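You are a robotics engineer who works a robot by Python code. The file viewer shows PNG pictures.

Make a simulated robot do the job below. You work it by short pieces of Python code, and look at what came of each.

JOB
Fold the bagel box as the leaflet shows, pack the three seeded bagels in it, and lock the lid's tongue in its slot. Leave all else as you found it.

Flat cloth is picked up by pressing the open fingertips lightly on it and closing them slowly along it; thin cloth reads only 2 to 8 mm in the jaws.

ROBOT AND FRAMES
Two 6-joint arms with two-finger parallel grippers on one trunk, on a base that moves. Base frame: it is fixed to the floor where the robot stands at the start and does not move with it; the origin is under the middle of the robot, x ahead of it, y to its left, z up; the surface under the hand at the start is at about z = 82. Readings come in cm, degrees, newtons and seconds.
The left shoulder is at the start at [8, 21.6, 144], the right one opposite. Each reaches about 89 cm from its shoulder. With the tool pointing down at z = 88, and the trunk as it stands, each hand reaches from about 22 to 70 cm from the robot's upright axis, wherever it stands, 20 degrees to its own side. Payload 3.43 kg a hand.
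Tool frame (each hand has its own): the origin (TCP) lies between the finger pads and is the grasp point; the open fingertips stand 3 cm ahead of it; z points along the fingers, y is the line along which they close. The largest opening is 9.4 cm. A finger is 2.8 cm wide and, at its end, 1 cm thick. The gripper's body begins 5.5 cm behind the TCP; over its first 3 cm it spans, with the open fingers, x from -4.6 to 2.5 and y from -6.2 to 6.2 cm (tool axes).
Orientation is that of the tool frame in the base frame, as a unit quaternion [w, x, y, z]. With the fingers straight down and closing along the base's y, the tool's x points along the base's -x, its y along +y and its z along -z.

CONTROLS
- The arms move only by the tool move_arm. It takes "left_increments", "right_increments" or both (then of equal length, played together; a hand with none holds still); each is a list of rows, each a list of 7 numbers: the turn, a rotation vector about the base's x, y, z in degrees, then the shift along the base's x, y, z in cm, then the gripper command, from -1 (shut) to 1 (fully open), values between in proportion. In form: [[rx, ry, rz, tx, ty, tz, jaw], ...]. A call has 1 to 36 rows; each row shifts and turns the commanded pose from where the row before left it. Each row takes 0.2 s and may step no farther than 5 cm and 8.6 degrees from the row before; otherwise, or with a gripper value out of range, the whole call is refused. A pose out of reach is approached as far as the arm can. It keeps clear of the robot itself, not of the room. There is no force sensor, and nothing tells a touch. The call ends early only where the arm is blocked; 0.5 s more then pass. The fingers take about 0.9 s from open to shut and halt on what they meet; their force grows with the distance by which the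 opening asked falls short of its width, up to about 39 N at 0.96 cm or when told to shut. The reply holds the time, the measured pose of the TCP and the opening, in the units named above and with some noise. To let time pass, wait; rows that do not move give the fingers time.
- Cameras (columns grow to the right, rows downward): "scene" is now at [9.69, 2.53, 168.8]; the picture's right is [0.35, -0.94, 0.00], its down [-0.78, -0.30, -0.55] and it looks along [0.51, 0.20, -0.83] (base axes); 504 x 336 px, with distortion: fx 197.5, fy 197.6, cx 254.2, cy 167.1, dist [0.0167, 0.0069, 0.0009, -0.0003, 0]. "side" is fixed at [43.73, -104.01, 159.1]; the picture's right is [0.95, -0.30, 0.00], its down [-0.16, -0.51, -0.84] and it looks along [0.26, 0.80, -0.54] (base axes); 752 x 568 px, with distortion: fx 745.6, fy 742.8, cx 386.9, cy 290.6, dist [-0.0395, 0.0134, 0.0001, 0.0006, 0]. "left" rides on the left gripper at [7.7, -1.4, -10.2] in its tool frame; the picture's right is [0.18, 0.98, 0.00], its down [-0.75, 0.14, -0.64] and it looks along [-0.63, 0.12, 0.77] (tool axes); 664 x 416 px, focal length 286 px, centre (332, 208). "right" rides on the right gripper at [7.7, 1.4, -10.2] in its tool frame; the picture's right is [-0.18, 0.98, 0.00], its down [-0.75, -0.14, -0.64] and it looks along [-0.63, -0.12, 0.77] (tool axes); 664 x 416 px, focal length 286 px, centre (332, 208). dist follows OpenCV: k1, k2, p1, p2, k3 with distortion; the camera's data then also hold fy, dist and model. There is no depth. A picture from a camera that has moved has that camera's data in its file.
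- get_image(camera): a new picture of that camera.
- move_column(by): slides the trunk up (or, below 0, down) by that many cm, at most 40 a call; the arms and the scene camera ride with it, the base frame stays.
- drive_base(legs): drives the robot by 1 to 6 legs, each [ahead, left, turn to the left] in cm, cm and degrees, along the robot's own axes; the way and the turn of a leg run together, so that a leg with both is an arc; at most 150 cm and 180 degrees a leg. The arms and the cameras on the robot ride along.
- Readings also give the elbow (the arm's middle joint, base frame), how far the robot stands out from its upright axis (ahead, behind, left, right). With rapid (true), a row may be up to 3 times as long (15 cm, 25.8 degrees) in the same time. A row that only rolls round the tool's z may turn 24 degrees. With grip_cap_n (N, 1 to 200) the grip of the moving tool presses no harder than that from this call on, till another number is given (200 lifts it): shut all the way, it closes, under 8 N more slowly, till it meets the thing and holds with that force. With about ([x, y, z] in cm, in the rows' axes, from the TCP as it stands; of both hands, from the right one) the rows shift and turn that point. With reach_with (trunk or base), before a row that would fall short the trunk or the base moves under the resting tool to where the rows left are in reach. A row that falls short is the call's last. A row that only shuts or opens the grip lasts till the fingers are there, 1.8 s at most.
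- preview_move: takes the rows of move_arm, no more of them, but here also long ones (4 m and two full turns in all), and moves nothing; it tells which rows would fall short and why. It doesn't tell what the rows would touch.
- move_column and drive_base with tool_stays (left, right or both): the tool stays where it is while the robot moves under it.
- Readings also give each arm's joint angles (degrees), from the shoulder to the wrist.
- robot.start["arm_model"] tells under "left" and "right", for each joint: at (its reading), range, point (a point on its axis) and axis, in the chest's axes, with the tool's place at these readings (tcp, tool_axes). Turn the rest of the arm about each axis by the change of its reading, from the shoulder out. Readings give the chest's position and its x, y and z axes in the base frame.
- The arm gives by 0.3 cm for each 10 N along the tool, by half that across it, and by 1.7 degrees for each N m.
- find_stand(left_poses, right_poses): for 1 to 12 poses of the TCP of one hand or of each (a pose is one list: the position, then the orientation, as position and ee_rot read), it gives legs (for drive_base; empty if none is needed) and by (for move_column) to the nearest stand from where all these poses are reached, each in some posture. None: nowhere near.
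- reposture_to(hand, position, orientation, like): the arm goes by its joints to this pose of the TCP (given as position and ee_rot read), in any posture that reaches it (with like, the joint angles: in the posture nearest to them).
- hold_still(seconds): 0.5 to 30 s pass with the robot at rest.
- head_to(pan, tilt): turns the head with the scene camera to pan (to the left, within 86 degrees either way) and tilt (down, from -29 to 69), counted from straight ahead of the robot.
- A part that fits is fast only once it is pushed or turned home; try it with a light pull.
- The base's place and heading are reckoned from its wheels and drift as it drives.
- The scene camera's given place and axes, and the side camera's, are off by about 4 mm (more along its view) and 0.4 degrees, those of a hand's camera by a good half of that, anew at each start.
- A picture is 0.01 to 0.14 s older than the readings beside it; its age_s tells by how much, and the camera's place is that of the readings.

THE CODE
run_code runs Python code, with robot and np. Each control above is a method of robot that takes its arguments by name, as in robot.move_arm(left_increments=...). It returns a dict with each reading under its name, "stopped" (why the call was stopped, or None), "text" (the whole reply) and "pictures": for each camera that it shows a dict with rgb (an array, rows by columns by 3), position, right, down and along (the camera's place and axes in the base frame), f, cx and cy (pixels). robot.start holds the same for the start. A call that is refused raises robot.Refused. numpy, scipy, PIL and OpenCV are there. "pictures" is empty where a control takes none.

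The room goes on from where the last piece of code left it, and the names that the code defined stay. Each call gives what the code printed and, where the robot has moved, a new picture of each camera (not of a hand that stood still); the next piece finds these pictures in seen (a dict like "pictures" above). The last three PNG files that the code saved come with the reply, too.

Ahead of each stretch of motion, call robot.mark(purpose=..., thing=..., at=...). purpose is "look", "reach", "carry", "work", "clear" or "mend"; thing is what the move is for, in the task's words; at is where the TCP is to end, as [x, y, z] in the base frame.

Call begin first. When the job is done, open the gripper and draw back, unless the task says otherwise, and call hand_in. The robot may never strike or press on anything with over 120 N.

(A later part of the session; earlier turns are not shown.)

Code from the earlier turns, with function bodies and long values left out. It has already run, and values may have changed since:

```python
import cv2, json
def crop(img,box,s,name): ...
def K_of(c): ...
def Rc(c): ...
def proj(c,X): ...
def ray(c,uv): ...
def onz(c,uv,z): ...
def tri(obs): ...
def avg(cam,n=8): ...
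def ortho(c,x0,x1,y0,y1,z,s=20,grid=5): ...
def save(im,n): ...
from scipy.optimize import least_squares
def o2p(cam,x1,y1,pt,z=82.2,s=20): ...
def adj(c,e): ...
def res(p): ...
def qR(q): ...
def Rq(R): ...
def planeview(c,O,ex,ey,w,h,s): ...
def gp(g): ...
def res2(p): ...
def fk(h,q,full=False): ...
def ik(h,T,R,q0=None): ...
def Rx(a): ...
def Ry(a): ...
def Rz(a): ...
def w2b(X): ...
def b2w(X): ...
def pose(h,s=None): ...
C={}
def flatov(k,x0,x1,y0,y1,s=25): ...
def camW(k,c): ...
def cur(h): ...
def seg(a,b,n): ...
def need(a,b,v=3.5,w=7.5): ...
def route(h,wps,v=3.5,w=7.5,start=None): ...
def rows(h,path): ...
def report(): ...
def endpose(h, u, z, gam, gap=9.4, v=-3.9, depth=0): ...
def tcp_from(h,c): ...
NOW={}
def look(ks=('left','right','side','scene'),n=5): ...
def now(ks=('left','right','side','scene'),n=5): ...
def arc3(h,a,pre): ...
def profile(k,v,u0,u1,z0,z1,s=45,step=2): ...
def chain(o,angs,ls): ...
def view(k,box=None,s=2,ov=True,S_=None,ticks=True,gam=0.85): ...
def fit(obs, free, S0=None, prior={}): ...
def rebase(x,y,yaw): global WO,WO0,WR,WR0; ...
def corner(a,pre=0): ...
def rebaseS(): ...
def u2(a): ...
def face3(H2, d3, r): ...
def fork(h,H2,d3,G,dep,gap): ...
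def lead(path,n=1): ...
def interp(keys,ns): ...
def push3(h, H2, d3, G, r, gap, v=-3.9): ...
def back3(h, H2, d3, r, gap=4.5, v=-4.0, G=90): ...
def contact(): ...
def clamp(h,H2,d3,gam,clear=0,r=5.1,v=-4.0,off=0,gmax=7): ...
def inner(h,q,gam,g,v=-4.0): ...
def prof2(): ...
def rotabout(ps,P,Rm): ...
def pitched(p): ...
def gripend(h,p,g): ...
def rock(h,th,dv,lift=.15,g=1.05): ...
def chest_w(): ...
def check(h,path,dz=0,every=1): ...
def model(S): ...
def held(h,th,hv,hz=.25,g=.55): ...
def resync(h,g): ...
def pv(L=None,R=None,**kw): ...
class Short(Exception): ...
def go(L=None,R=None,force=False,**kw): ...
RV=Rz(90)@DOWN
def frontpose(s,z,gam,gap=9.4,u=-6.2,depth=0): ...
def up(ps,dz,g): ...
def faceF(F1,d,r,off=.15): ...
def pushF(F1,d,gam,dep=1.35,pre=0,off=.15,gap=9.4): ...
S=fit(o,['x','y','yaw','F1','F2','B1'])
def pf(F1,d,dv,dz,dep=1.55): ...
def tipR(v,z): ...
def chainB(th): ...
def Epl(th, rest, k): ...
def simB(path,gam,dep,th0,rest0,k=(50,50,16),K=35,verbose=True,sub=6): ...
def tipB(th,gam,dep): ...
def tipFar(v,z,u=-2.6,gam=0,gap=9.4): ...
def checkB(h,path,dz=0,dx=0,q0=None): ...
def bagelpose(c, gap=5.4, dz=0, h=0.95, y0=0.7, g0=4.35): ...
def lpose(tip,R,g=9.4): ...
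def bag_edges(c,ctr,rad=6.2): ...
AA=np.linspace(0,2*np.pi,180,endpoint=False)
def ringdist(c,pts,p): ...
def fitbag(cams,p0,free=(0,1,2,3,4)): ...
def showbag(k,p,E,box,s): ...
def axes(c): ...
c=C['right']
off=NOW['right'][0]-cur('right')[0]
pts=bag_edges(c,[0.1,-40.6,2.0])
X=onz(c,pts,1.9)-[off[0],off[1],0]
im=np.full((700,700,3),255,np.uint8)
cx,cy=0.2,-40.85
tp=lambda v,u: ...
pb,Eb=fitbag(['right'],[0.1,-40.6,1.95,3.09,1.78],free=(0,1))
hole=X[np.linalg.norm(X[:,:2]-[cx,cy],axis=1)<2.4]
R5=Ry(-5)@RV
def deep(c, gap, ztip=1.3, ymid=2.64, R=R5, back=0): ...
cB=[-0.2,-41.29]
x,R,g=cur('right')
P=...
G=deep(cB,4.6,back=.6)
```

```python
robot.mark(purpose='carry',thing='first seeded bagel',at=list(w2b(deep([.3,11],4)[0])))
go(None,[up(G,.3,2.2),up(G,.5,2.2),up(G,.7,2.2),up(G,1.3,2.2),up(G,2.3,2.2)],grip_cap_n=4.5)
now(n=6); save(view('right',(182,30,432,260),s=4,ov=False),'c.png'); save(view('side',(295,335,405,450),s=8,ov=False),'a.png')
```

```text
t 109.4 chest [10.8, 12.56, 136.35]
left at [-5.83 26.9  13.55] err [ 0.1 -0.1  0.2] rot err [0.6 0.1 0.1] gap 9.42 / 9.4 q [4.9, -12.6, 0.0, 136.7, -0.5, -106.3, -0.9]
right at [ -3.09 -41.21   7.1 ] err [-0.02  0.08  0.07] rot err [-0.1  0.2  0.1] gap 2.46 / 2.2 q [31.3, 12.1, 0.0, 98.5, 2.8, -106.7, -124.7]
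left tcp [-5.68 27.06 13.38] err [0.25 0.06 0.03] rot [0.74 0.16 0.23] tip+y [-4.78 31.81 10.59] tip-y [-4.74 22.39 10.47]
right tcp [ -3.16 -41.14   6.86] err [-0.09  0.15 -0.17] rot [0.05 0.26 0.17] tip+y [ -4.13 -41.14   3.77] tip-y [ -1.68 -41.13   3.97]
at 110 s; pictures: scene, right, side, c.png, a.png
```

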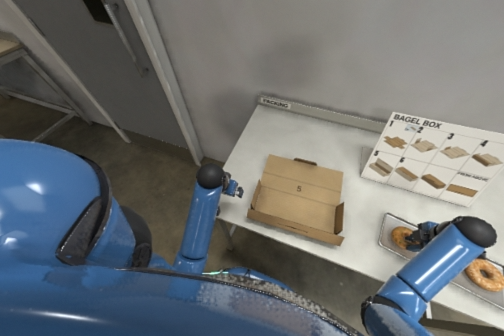

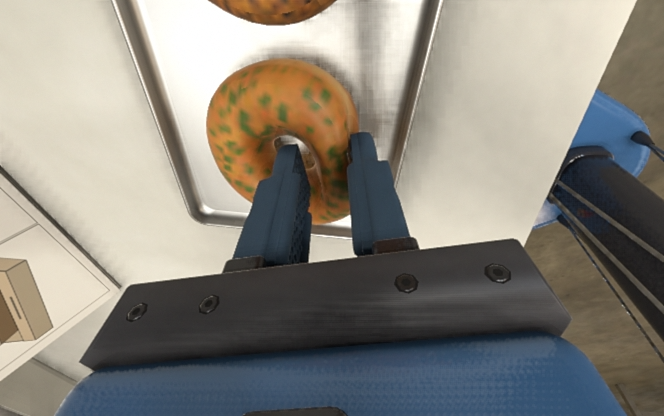

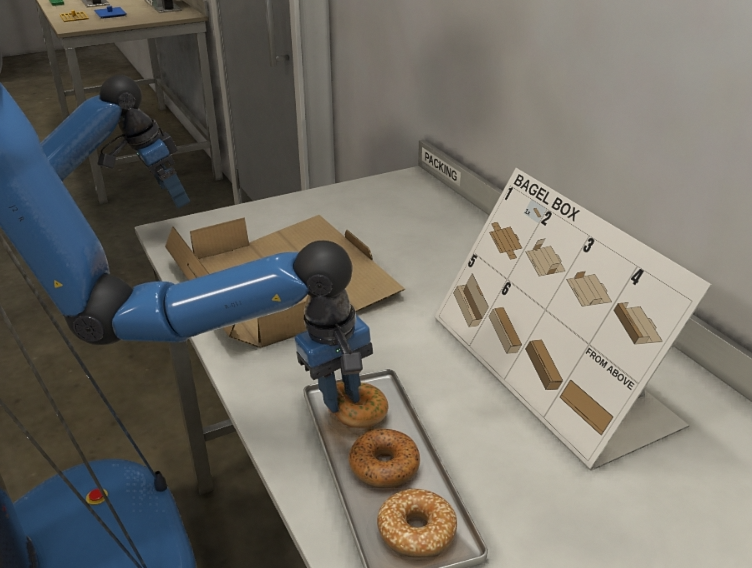

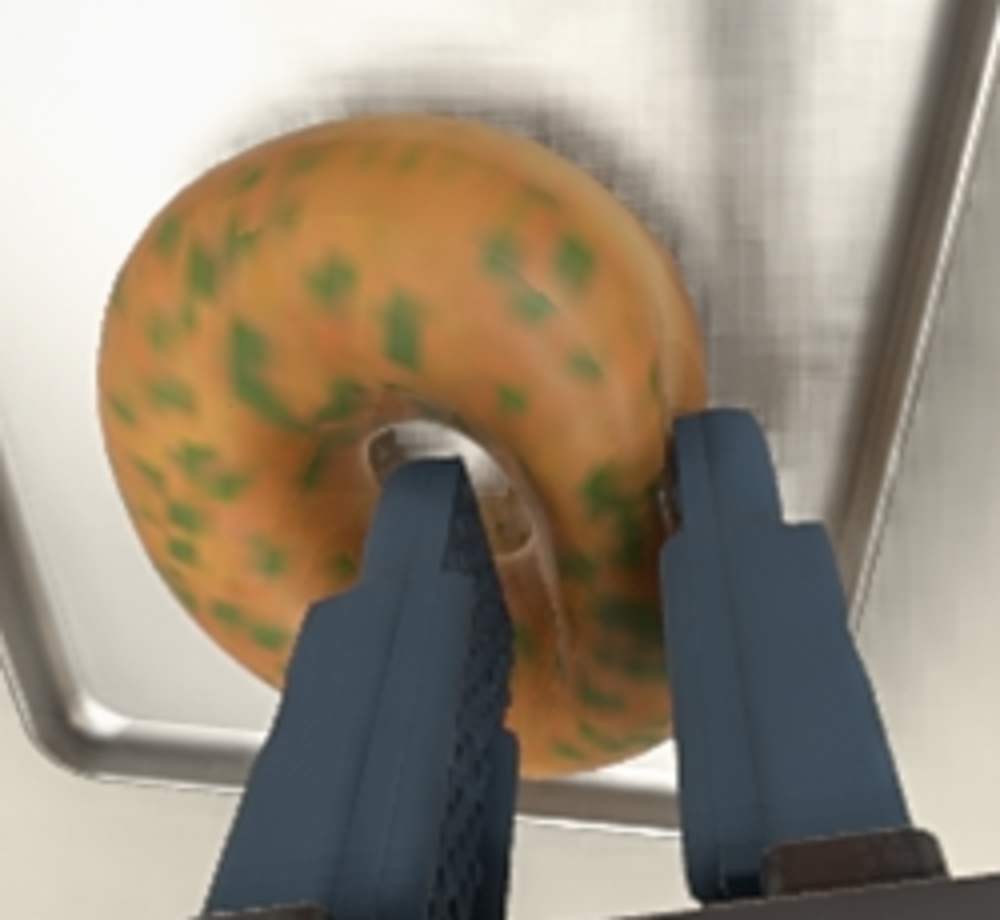

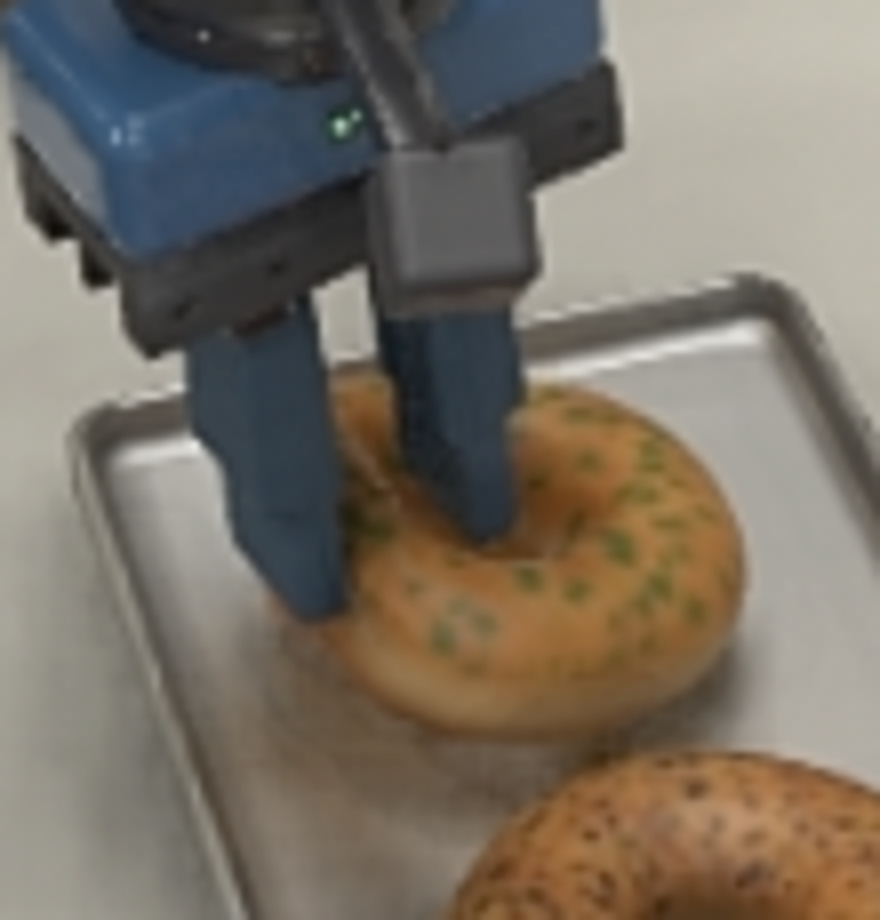

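```python
r=robot.get_image(camera='right'); print({k:r[k] for k in r if k not in ('pictures','text')})
def ringdist2(c,pts,p):
    d=ray(c,pts); X=np.c_[p[3]*np.cos(AA),p[3]*np.sin(AA),np.zeros(180)]@(Ry(p[5])@Rx(p[6])).T+p[:3]-c['position']
    return np.sqrt(np.maximum((X**2).sum(1)[None]-(d@X.T)**2,0)).min(1)-p[4]
def fitbag2(cams,p0,free):
    Eb={k:bag_edges(C[k],p0[:3]) for k in cams}; p=np.array(p0,float); free=list(free)
    def f(x):
        p[free]=x; return np.concatenate([ringdist2(C[k],Eb[k],p) for k in cams])
    s=least_squares(f,p[free].copy(),loss='cauchy',f_scale=.07); r=f(s.x)
    print(p.round(2),'n',len(r),'inl',(abs(r)<.12).mean().round(2)); return p.copy(),Eb
pb,Eb=fitbag2(['right'],[-.6,-41.1,2.6,3.09,1.78,10,0],(0,1,2,5,6))
pb,Eb=fitbag2(['right','side'],[-.6,-41.1,2.6,3.09,1.78,10,0],(0,1,2,5,6))
save(view('side',(295,360,405,440),s=9,ov=False,gam=.7),'a.png'); save(view('scene',(375,200,455,270),s=11,ov=False),'b.png')
```

```text
{'stopped': None, 'taken': ''}
[ -0.55 -41.13   2.5    3.09   1.78  13.78   0.38] n 416 inl 0.52
[ -0.37 -41.1    2.31   3.09   1.78  14.19   4.46] n 523 inl 0.44
at 110 s; pictures: a.png, b.png
```

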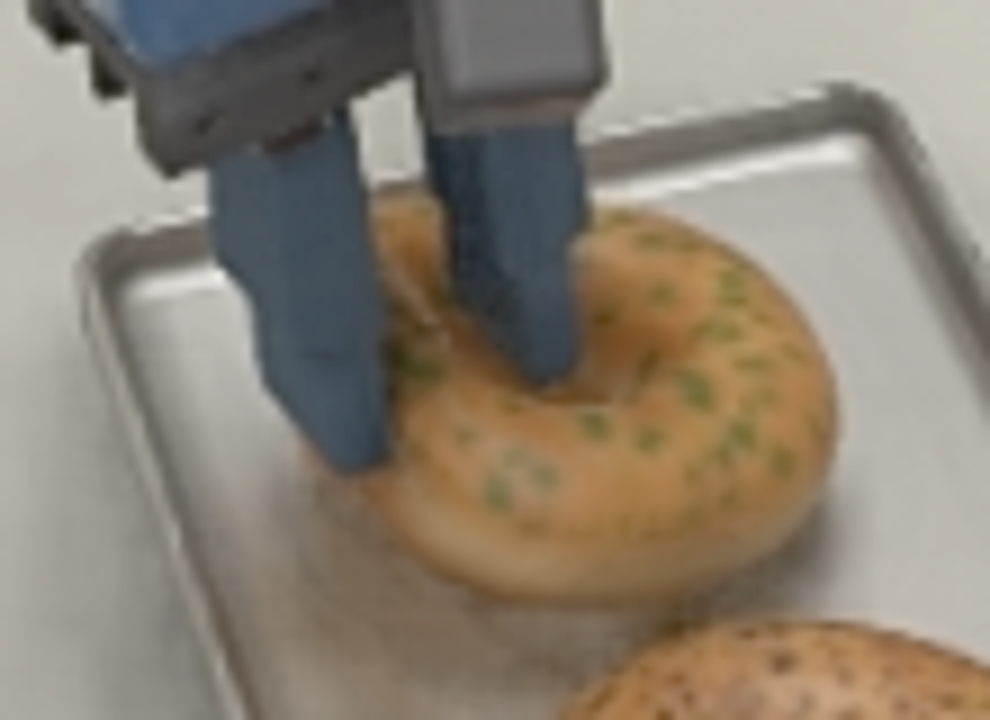

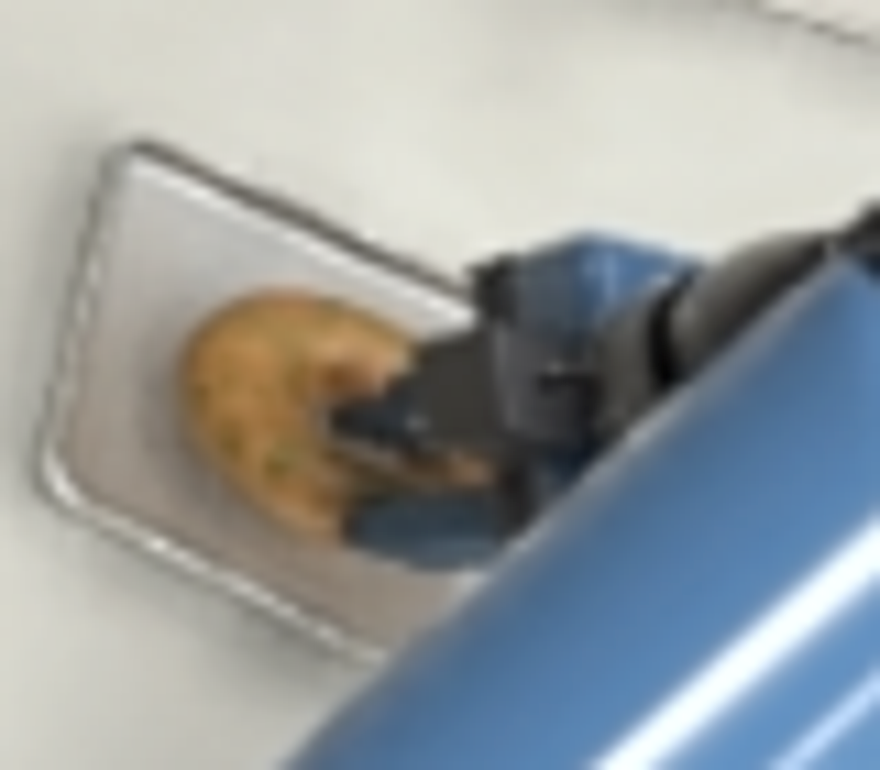

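```python
robot.mark(purpose='mend',thing='first seeded bagel',at=list(w2b([0,-41.2,8.3])))
P=[up(G,1.5,2.3),up(G,.9,2.3),up(G,.9,3.7),up(G,1.0,3.9),up(G,2.0,3.9),up(G,3.4,4.2),
   (np.array([-1.7,-41.2,8.5]),Ry(-4)@RV,7.0),(np.array([-.1,-41.2,8.3]),Ry(-3)@RV,9.4),(np.array([-.1,-41.2,8.3]),Ry(-3)@RV,9.4)]
check('right',P[-2:])
go(None,P[:4],grip_cap_n=4.5)
go(None,P[4:],grip_cap_n=30)
now(n=8); save(view('right',(182,10,432,240),s=4,ov=False),'c.png'); save(view('side',(295,335,405,450),s=8,ov=False),'a.png')
```

```text
0 [ -0.1 -41.2   8.3] [  29.   17.   94.    2. -108. -122.] 0.0 cam z 18.5
1 [ -0.1 -41.2   8.3] [  29.   17.   94.    2. -108. -122.] 0.0 cam z 18.5
t 111.8 chest [10.79, 12.57, 136.35]
left at [-5.83 26.91 13.54] err [ 0.09 -0.09  0.19] rot err [0.6 0.1 0.1] gap 9.42 / 9.4 q [4.9, -12.6, 0.0, 136.7, -0.5, -106.3, -0.9]
right at [ -2.98 -41.15   5.77] err [0.09 0.14 0.04] rot err [-0.1  0.3  0.1] gap 3.94 / 3.9 q [31.2, 11.7, 0.0, 96.7, 2.8, -104.5, -124.7]
t 113.3 chest [10.64, 12.7, 136.41]
left at [-5.86 26.92 13.55] err [ 0.06 -0.08  0.2 ] rot err [ 0.6 -0.   0.1] gap 9.42 / 9.4 q [4.9, -12.6, 0.0, 136.7, -0.5, -106.3, -0.9]
right at [-1.000e-02 -4.107e+01  8.340e+00] err [0.09 0.13 0.04] rot err [0.1 0.1 0.1] gap 9.34 / 9.4 q [28.5, 17.3, 0.0, 93.6, 1.7, -108.6, -122.2]
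left tcp [-5.72 27.07 13.39] err [0.2  0.07 0.03] rot [0.72 0.14 0.23] tip+y [-4.82 31.82 10.59] tip-y [-4.79 22.4  10.47]
right tcp [ -0.18 -40.97   8.25] err [-0.08  0.23 -0.05] rot [0.29 0.18 0.04] tip+y [ -4.7  -40.95   5.03] tip-y [  4.63 -40.95   5.49]
at 113 s; pictures: scene, right, side, c.png, a.png
```

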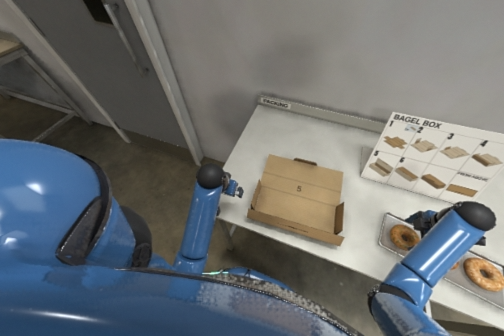

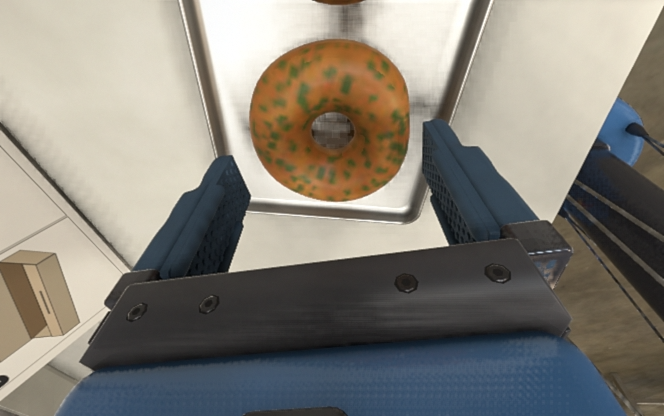

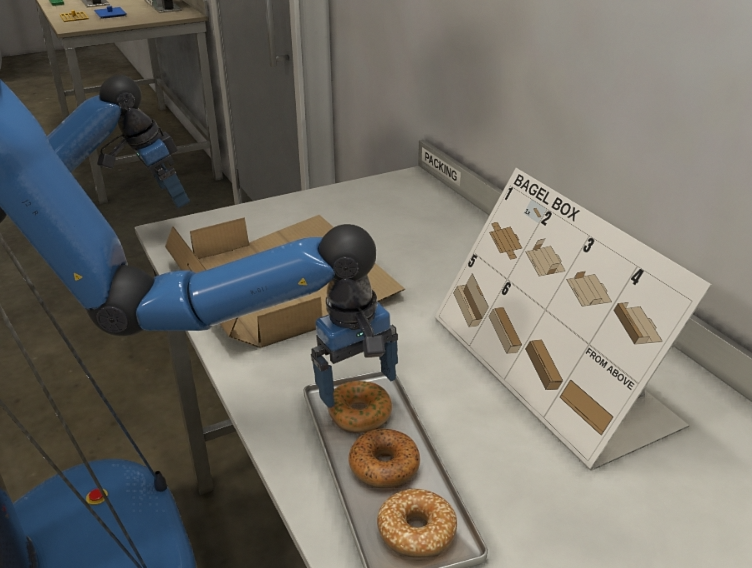

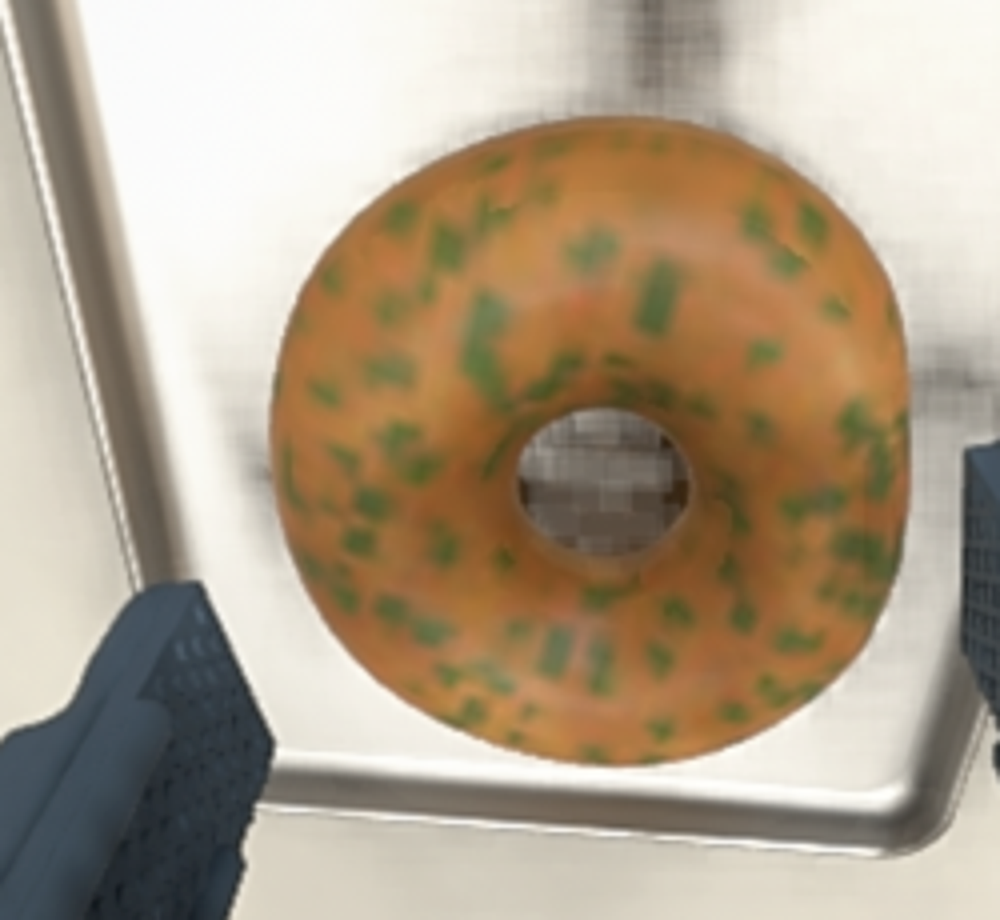

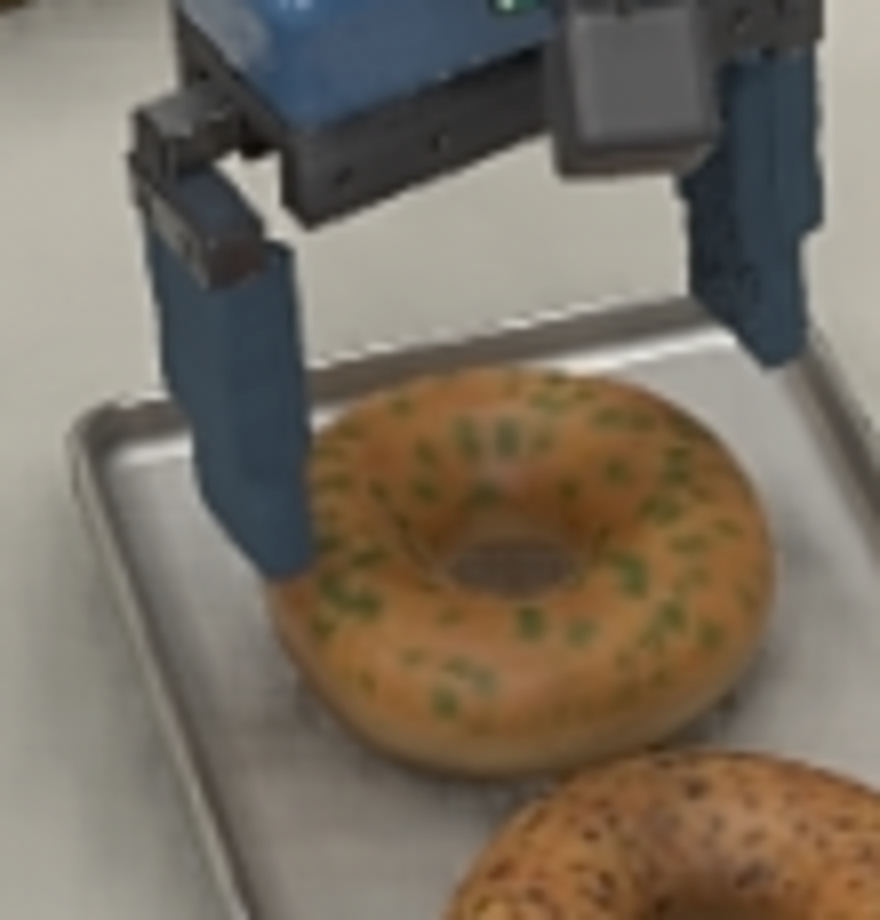

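```python
def outline(z=1.95,ctr=(0,-41.1)):
    c=C['right']; off=NOW['right'][0]-cur('right')[0]
    p,Eb=fitbag(['right'],[ctr[0],ctr[1],z,3.09,1.78],free=(0,1))
    pts=Eb['right']; d=ray(c,pts); r=ringdist(c,pts,p); X=onz(c,pts,z)-p[:3]
    k=(np.linalg.norm(X[:,:2],axis=1)>3.6)&(abs(r)<.8)
    a=np.degrees(np.arctan2(X[k,1],X[k,0]))%360; rr=4.87+r[k]
    prof=np.array([np.median(rr[abs((a-t+180)%360-180)<6]) if (abs((a-t+180)%360-180)<6).any() else np.nan for t in range(0,360,10)])
    print('radius by direction',prof.round(2)); print('diameters',(prof[:18]+prof[18:]).round(2))
    print('centre in command frame',(p[:2]-off[:2]).round(2),'off',off.round(2)); return p,Eb,prof,p[:2]-off[:2]
pb,Eb,prof,cB=outline()
save(showbag('right',pb,Eb,(200,0,470,230),4),'b.png')
pj,_=fitbag(['right','side'],[*pb[:3],3.09,1.78])
```

```text
[-1.00e-02 -4.10e+01  1.95e+00  3.09e+00  1.78e+00] n 404 inl 0.79
radius by direction [4.87 4.89 4.9  4.91 4.89 4.83 4.83 4.84 4.86 4.89 4.91 4.9  4.9  4.89
 4.85 4.72 4.61 4.57 4.52 4.63 4.75 4.87 4.91 4.92 4.92 4.89 4.85 4.8
 4.79 4.82 4.87 4.89 4.89 4.86 4.87 4.87]
diameters [9.38 9.52 9.65 9.78 9.8  9.76 9.75 9.73 9.71 9.69 9.71 9.72 9.77 9.79
 9.73 9.58 9.48 9.43]
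centre in command frame [  0.07 -41.24] off [-0.08  0.23 -0.05]
[ 1.000e-02 -4.097e+01  1.860e+00  3.090e+00  1.810e+00] n 494 inl 0.72
at 113 s; pictures: b.png
```

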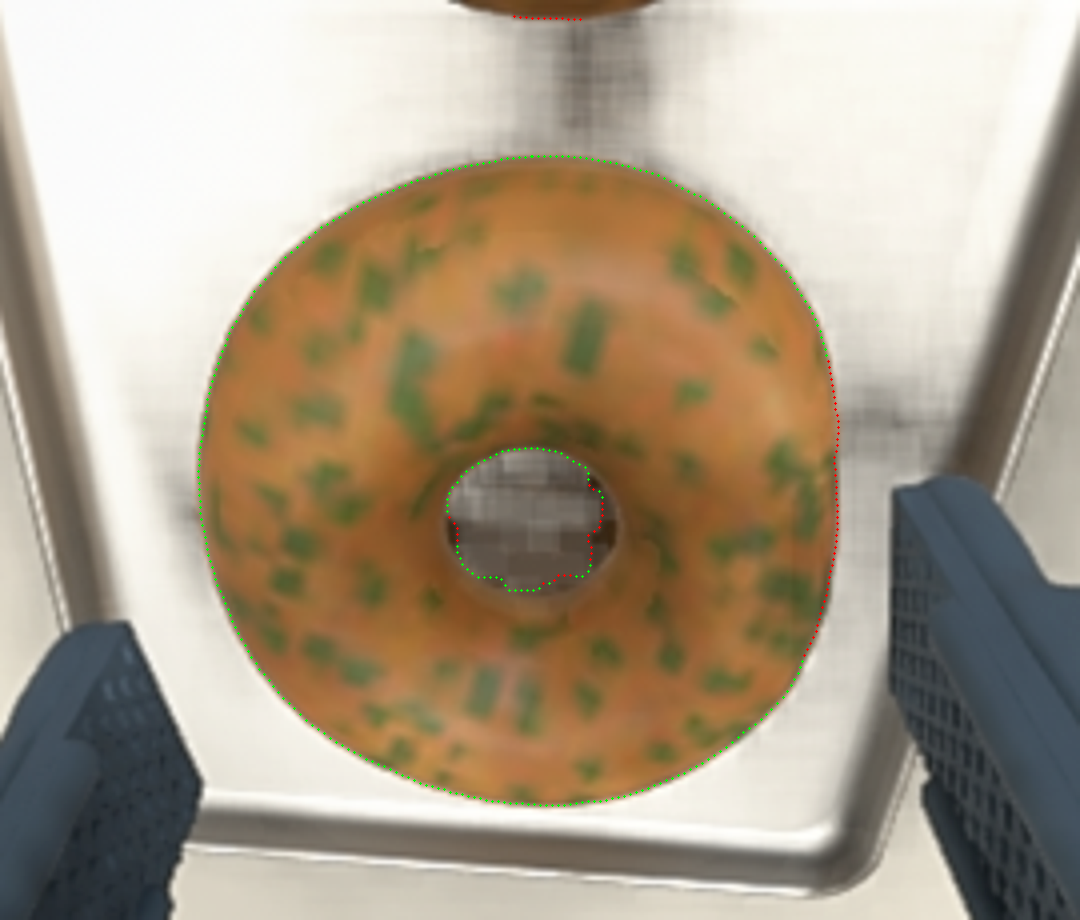

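```python
c=C['right']
for uv in ((65,620),(0,330),(130,600),(990,450),(1075,170),(935,450)): print(onz(c,np.array(uv)/4+[200,0],1.2).round(2))
G=(np.array([0.22,-38.42,3.78]),RV,9.4)
P=[(np.array([0.15,-39.2,7.9]),Ry(-1.5)@RV,9.4),up(G,3.2,9.4),up(G,1.9,9.4),up(G,.7,9.4),G]
robot.mark(purpose='reach',thing='first seeded bagel',at=list(w2b(G[0])))
go(None,P)
x,R=pose('right')
if x[2]-G[0][2]<.3: go(None,[(G[0],G[1],7.5)],grip_cap_n=4)
now(n=8); save(view('right',(152,10,482,270),s=3,ov=False),'c.png'); save(view('side',(295,335,405,450),s=8,ov=False),'a.png')
```

```text
[[  8.2  -40.22   1.2 ]]
[[  7.03 -44.83   1.2 ]]
[[  6.93 -40.4    1.2 ]]
[[ -6.9  -40.74   1.2 ]]
[[ -7.68 -44.3    1.2 ]]
[[ -6.11 -40.87   1.2 ]]
t 114.7 chest [10.68, 12.7, 136.41]
left at [-5.84 26.92 13.53] err [ 0.08 -0.08  0.18] rot err [0.6 0.1 0.1] gap 9.42 / 9.4 q [4.9, -12.6, 0.0, 136.7, -0.4, -106.3, -0.9]
right at [  0.23 -38.33   3.85] err [0.01 0.09 0.07] rot err [ 0.1 -0.1  0.1] gap 9.34 / 9.4 q [24.7, 15.5, 0.0, 88.0, 0.1, -103.6, -118.9]
t 117.6 chest [10.69, 12.7, 136.41]
left at [-5.83 26.91 13.54] err [ 0.09 -0.09  0.19] rot err [0.6 0.1 0.1] gap 9.42 / 9.4 q [4.9, -12.6, 0.0, 136.7, -0.5, -106.3, -0.9]
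right at [  0.25 -38.36   3.81] err [0.03 0.06 0.03] rot err [ 0.1 -0.1  0.1] gap 7.53 / 7.5 q [24.7, 15.6, 0.0, 87.8, 0.1, -103.5, -119.0]
left tcp [-5.69 27.06 13.37] err [0.24 0.06 0.02] rot [0.73 0.16 0.23] tip+y [-4.79 31.81 10.58] tip-y [-4.75 22.39 10.46]
right tcp [  0.11 -38.35   3.74] err [-0.11  0.07 -0.04] rot [0.23 0.09 0.06] tip+y [ -3.66 -38.34   0.75] tip-y [  3.87 -38.34   0.74]
at 118 s; pictures: scene, right, side, c.png, a.png
```

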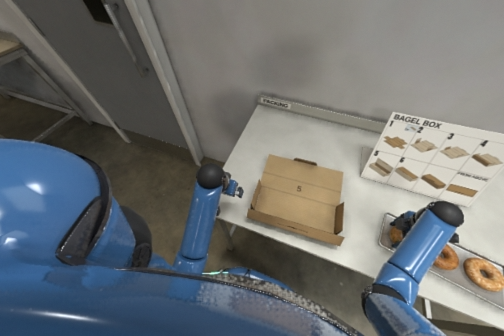

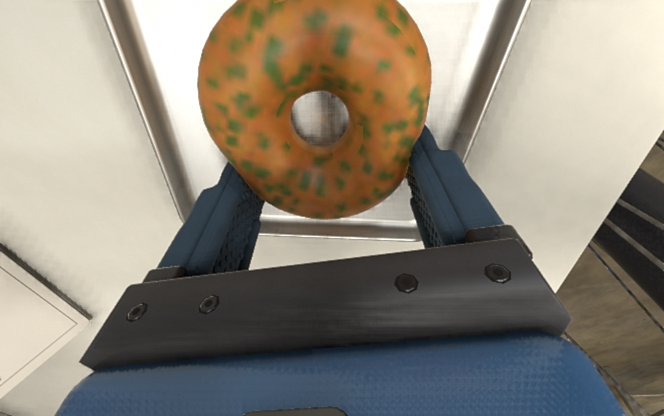

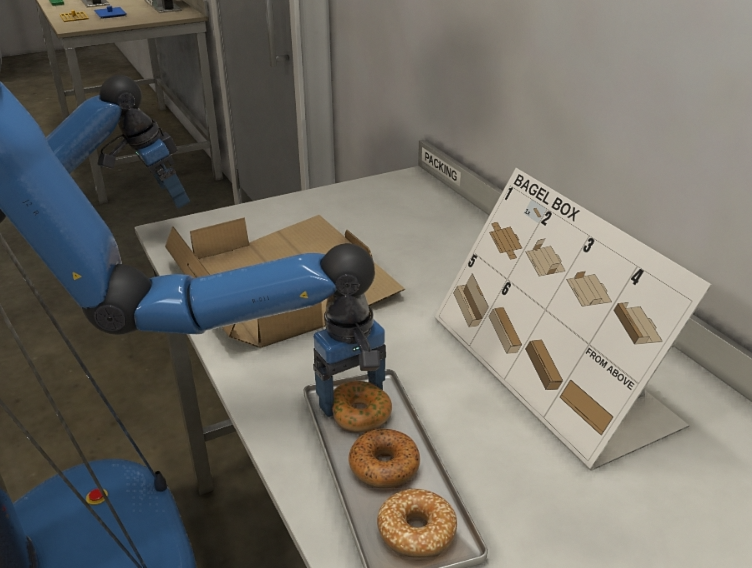

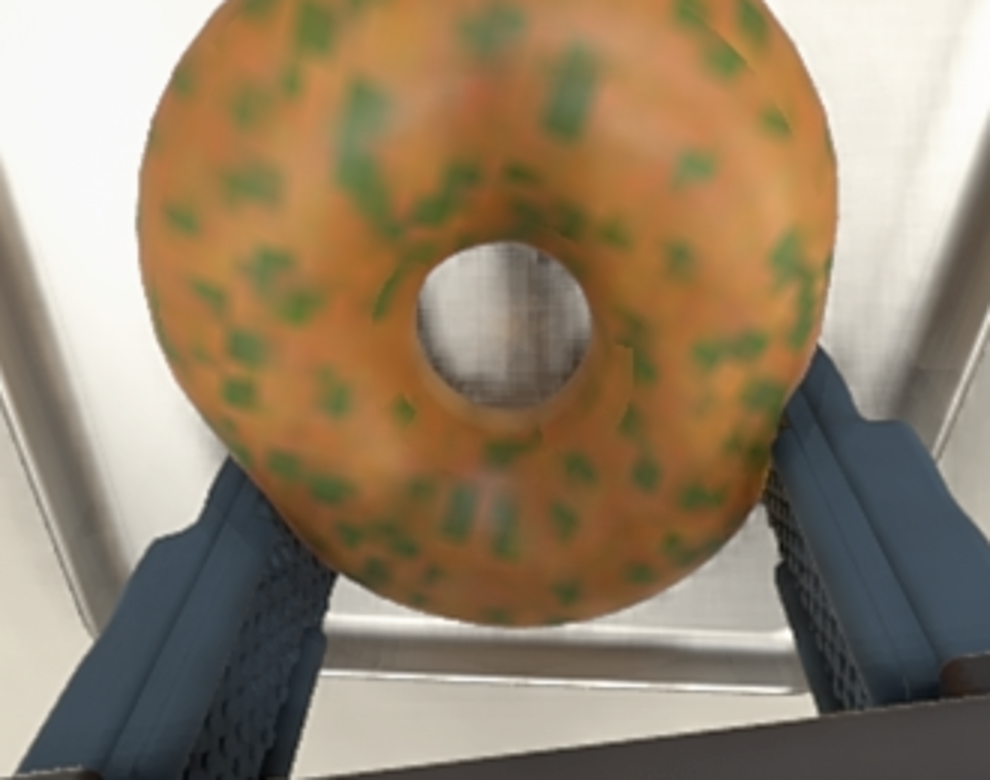

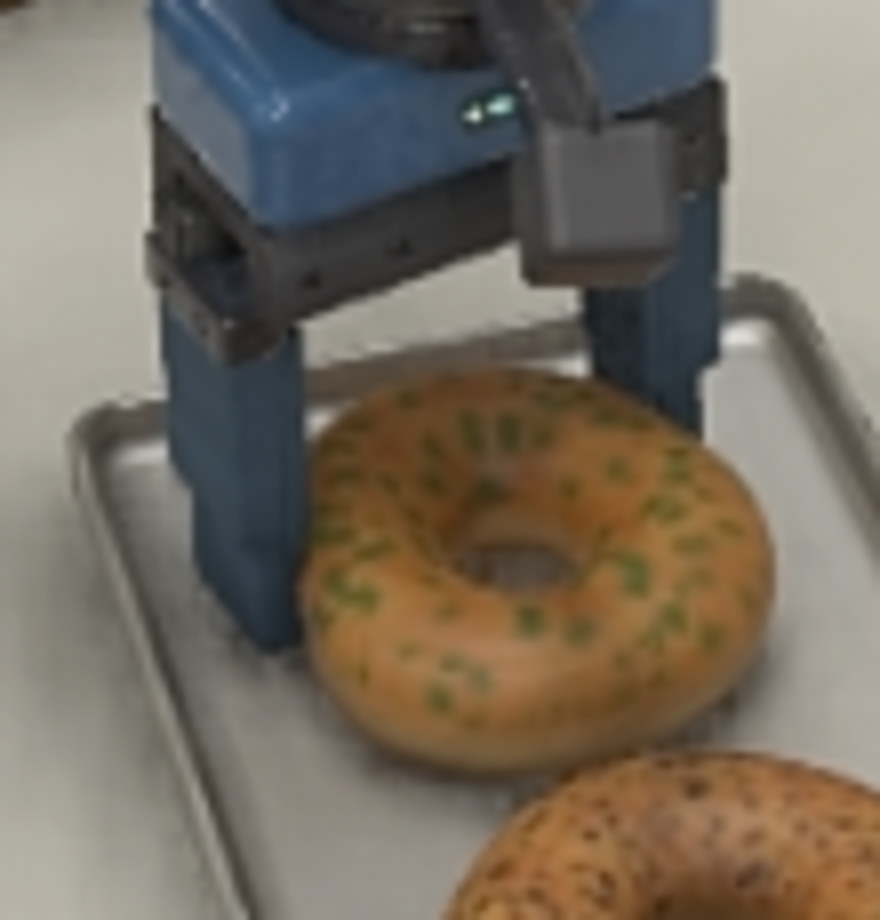

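```python
robot.mark(purpose='carry',thing='first seeded bagel',at=list(w2b([.3,13.8,3.8])))
go(None,[(G[0],G[1],7.0)],grip_cap_n=4)
go(None,[up(G,.6,7.0),up(G,1.8,7.0),up(G,3.4,7.0)])
now(n=8); save(view('right',(152,0,482,270),s=3,ov=False),'c.png'); save(view('side',(295,335,405,450),s=8,ov=False),'a.png')
```

```text
t 118.8 chest [10.69, 12.7, 136.41]
left at [-5.83 26.91 13.53] err [ 0.09 -0.09  0.18] rot err [0.6 0.1 0.1] gap 9.42 / 9.4 q [4.9, -12.6, 0.0, 136.7, -0.5, -106.3, -0.9]
right at [  0.34 -38.23   3.87] err [0.12 0.19 0.09] rot err [0.1 0.1 0.1] gap 7.23 / 7.0 q [24.7, 15.7, 0.0, 87.8, 0.0, -103.5, -119.0]
t 120.4 chest [10.71, 12.79, 136.32]
left at [-5.82 26.91 13.54] err [ 0.1  -0.09  0.19] rot err [0.6 0.1 0.1] gap 9.42 / 9.4 q [4.9, -12.6, 0.0, 136.7, -0.5, -106.3, -0.9]
right at [  0.15 -38.26   7.09] err [-0.07  0.16 -0.09] rot err [ 0.2 -0.   0.1] gap 7.19 / 7.0 q [24.8, 16.3, 0.0, 92.9, 0.2, -109.3, -119.0]
left tcp [-5.68 27.06 13.37] err [0.25 0.06 0.02] rot [0.73 0.16 0.22] tip+y [-4.78 31.81 10.58] tip-y [-4.74 22.39 10.46]
right tcp [  0.06 -38.35   6.94] err [-0.16  0.07 -0.24] rot [0.31 0.13 0.06] tip+y [ -3.54 -38.34   3.95] tip-y [  3.65 -38.33   3.94]
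at 120 s; pictures: scene, right, side, c.png, a.png
```

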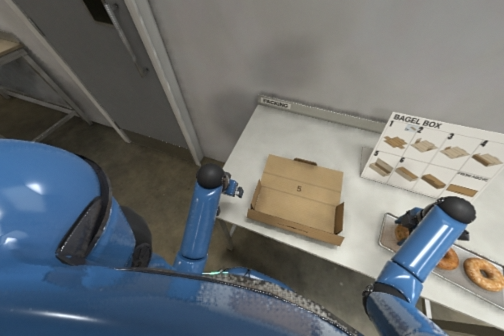

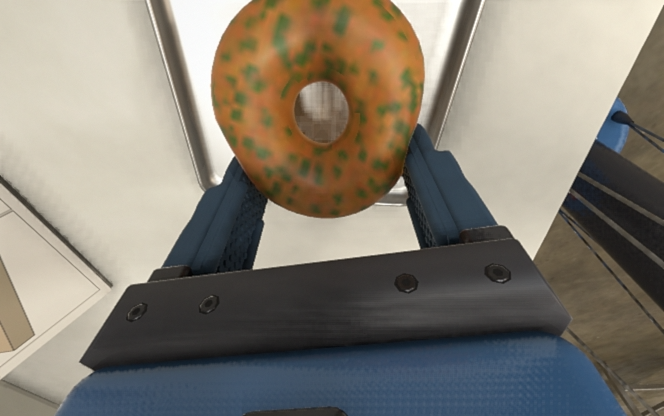

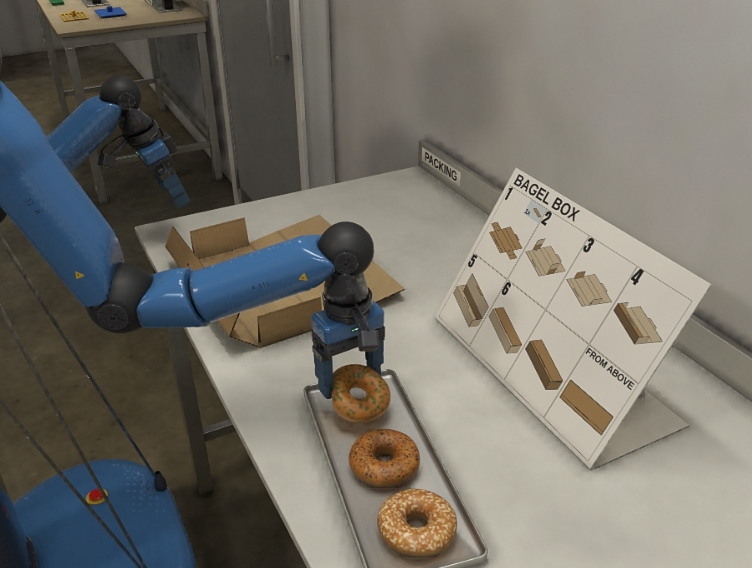

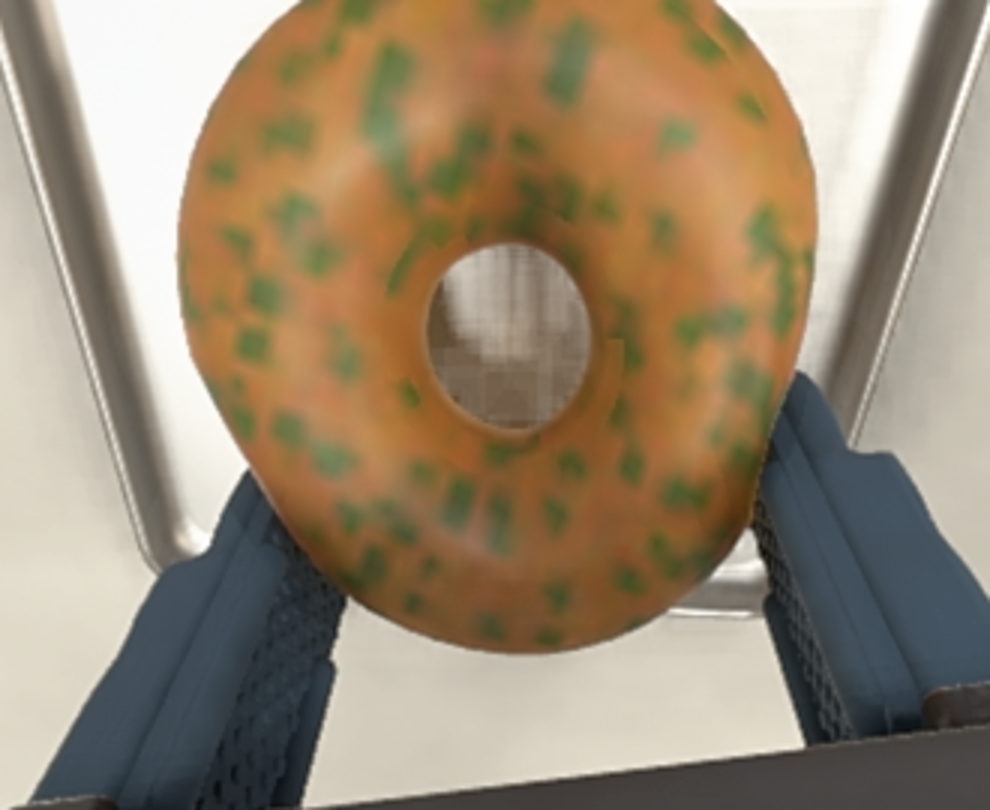

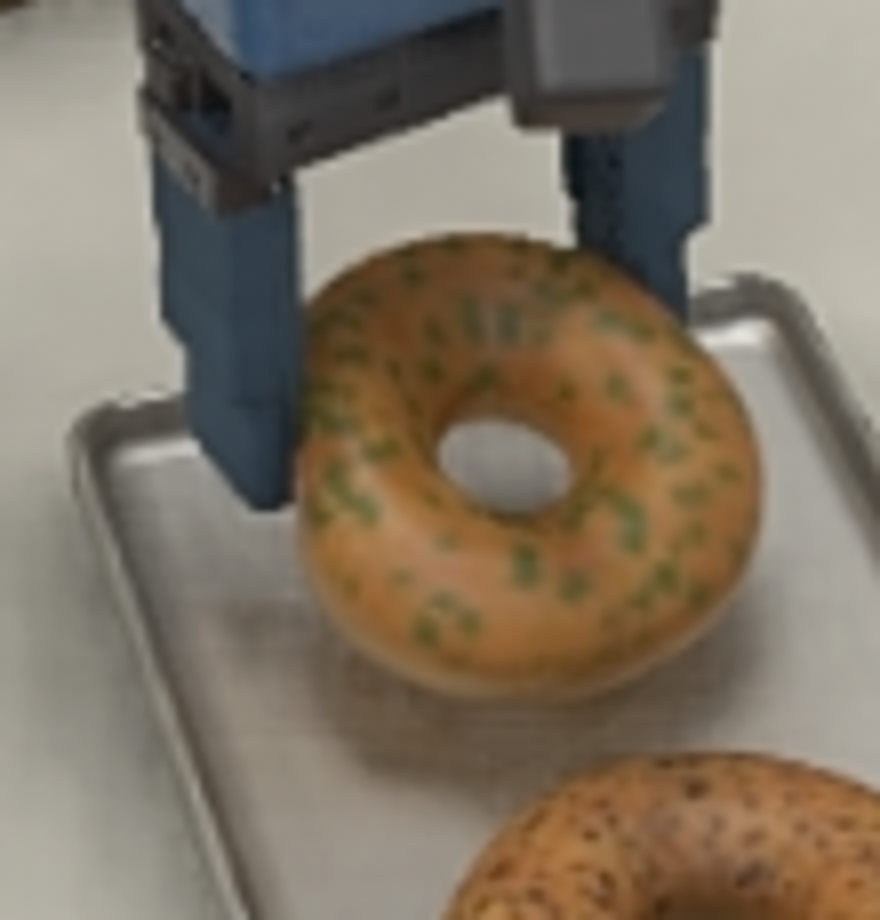

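```python
pb,Eb=fitbag2(['right'],[0,-41,4.0,3.09,1.78,0,20],(0,1,2,5,6))
pb2,Eb2=fitbag2(['right','side'],[0,-41,4.0,3.09,1.78,0,20],(0,1,2,5,6))
for p in (pb,pb2): print('lowest',p[2]-3.09*np.sin(np.radians(p[6]))-1.78)
S.update(B1=8.5,B3=90)
save(view('left',(0,0,332,260),s=3),'a.png'); save(view('scene',(235,140,365,260),s=8),'b.png'); save(view('side',(150,195,420,360),s=3.8),'c.png')
```

```text
[ 3.000e-02 -4.095e+01  3.940e+00  3.090e+00  1.780e+00  4.050e+00
  1.473e+01] n 532 inl 0.48
[  0.17 -41.07   4.09   3.09   1.78  11.    19.43] n 623 inl 0.43
lowest 1.3736454904715256
lowest 1.2804528371179822
at 120 s; pictures: a.png, b.png, c.png
```

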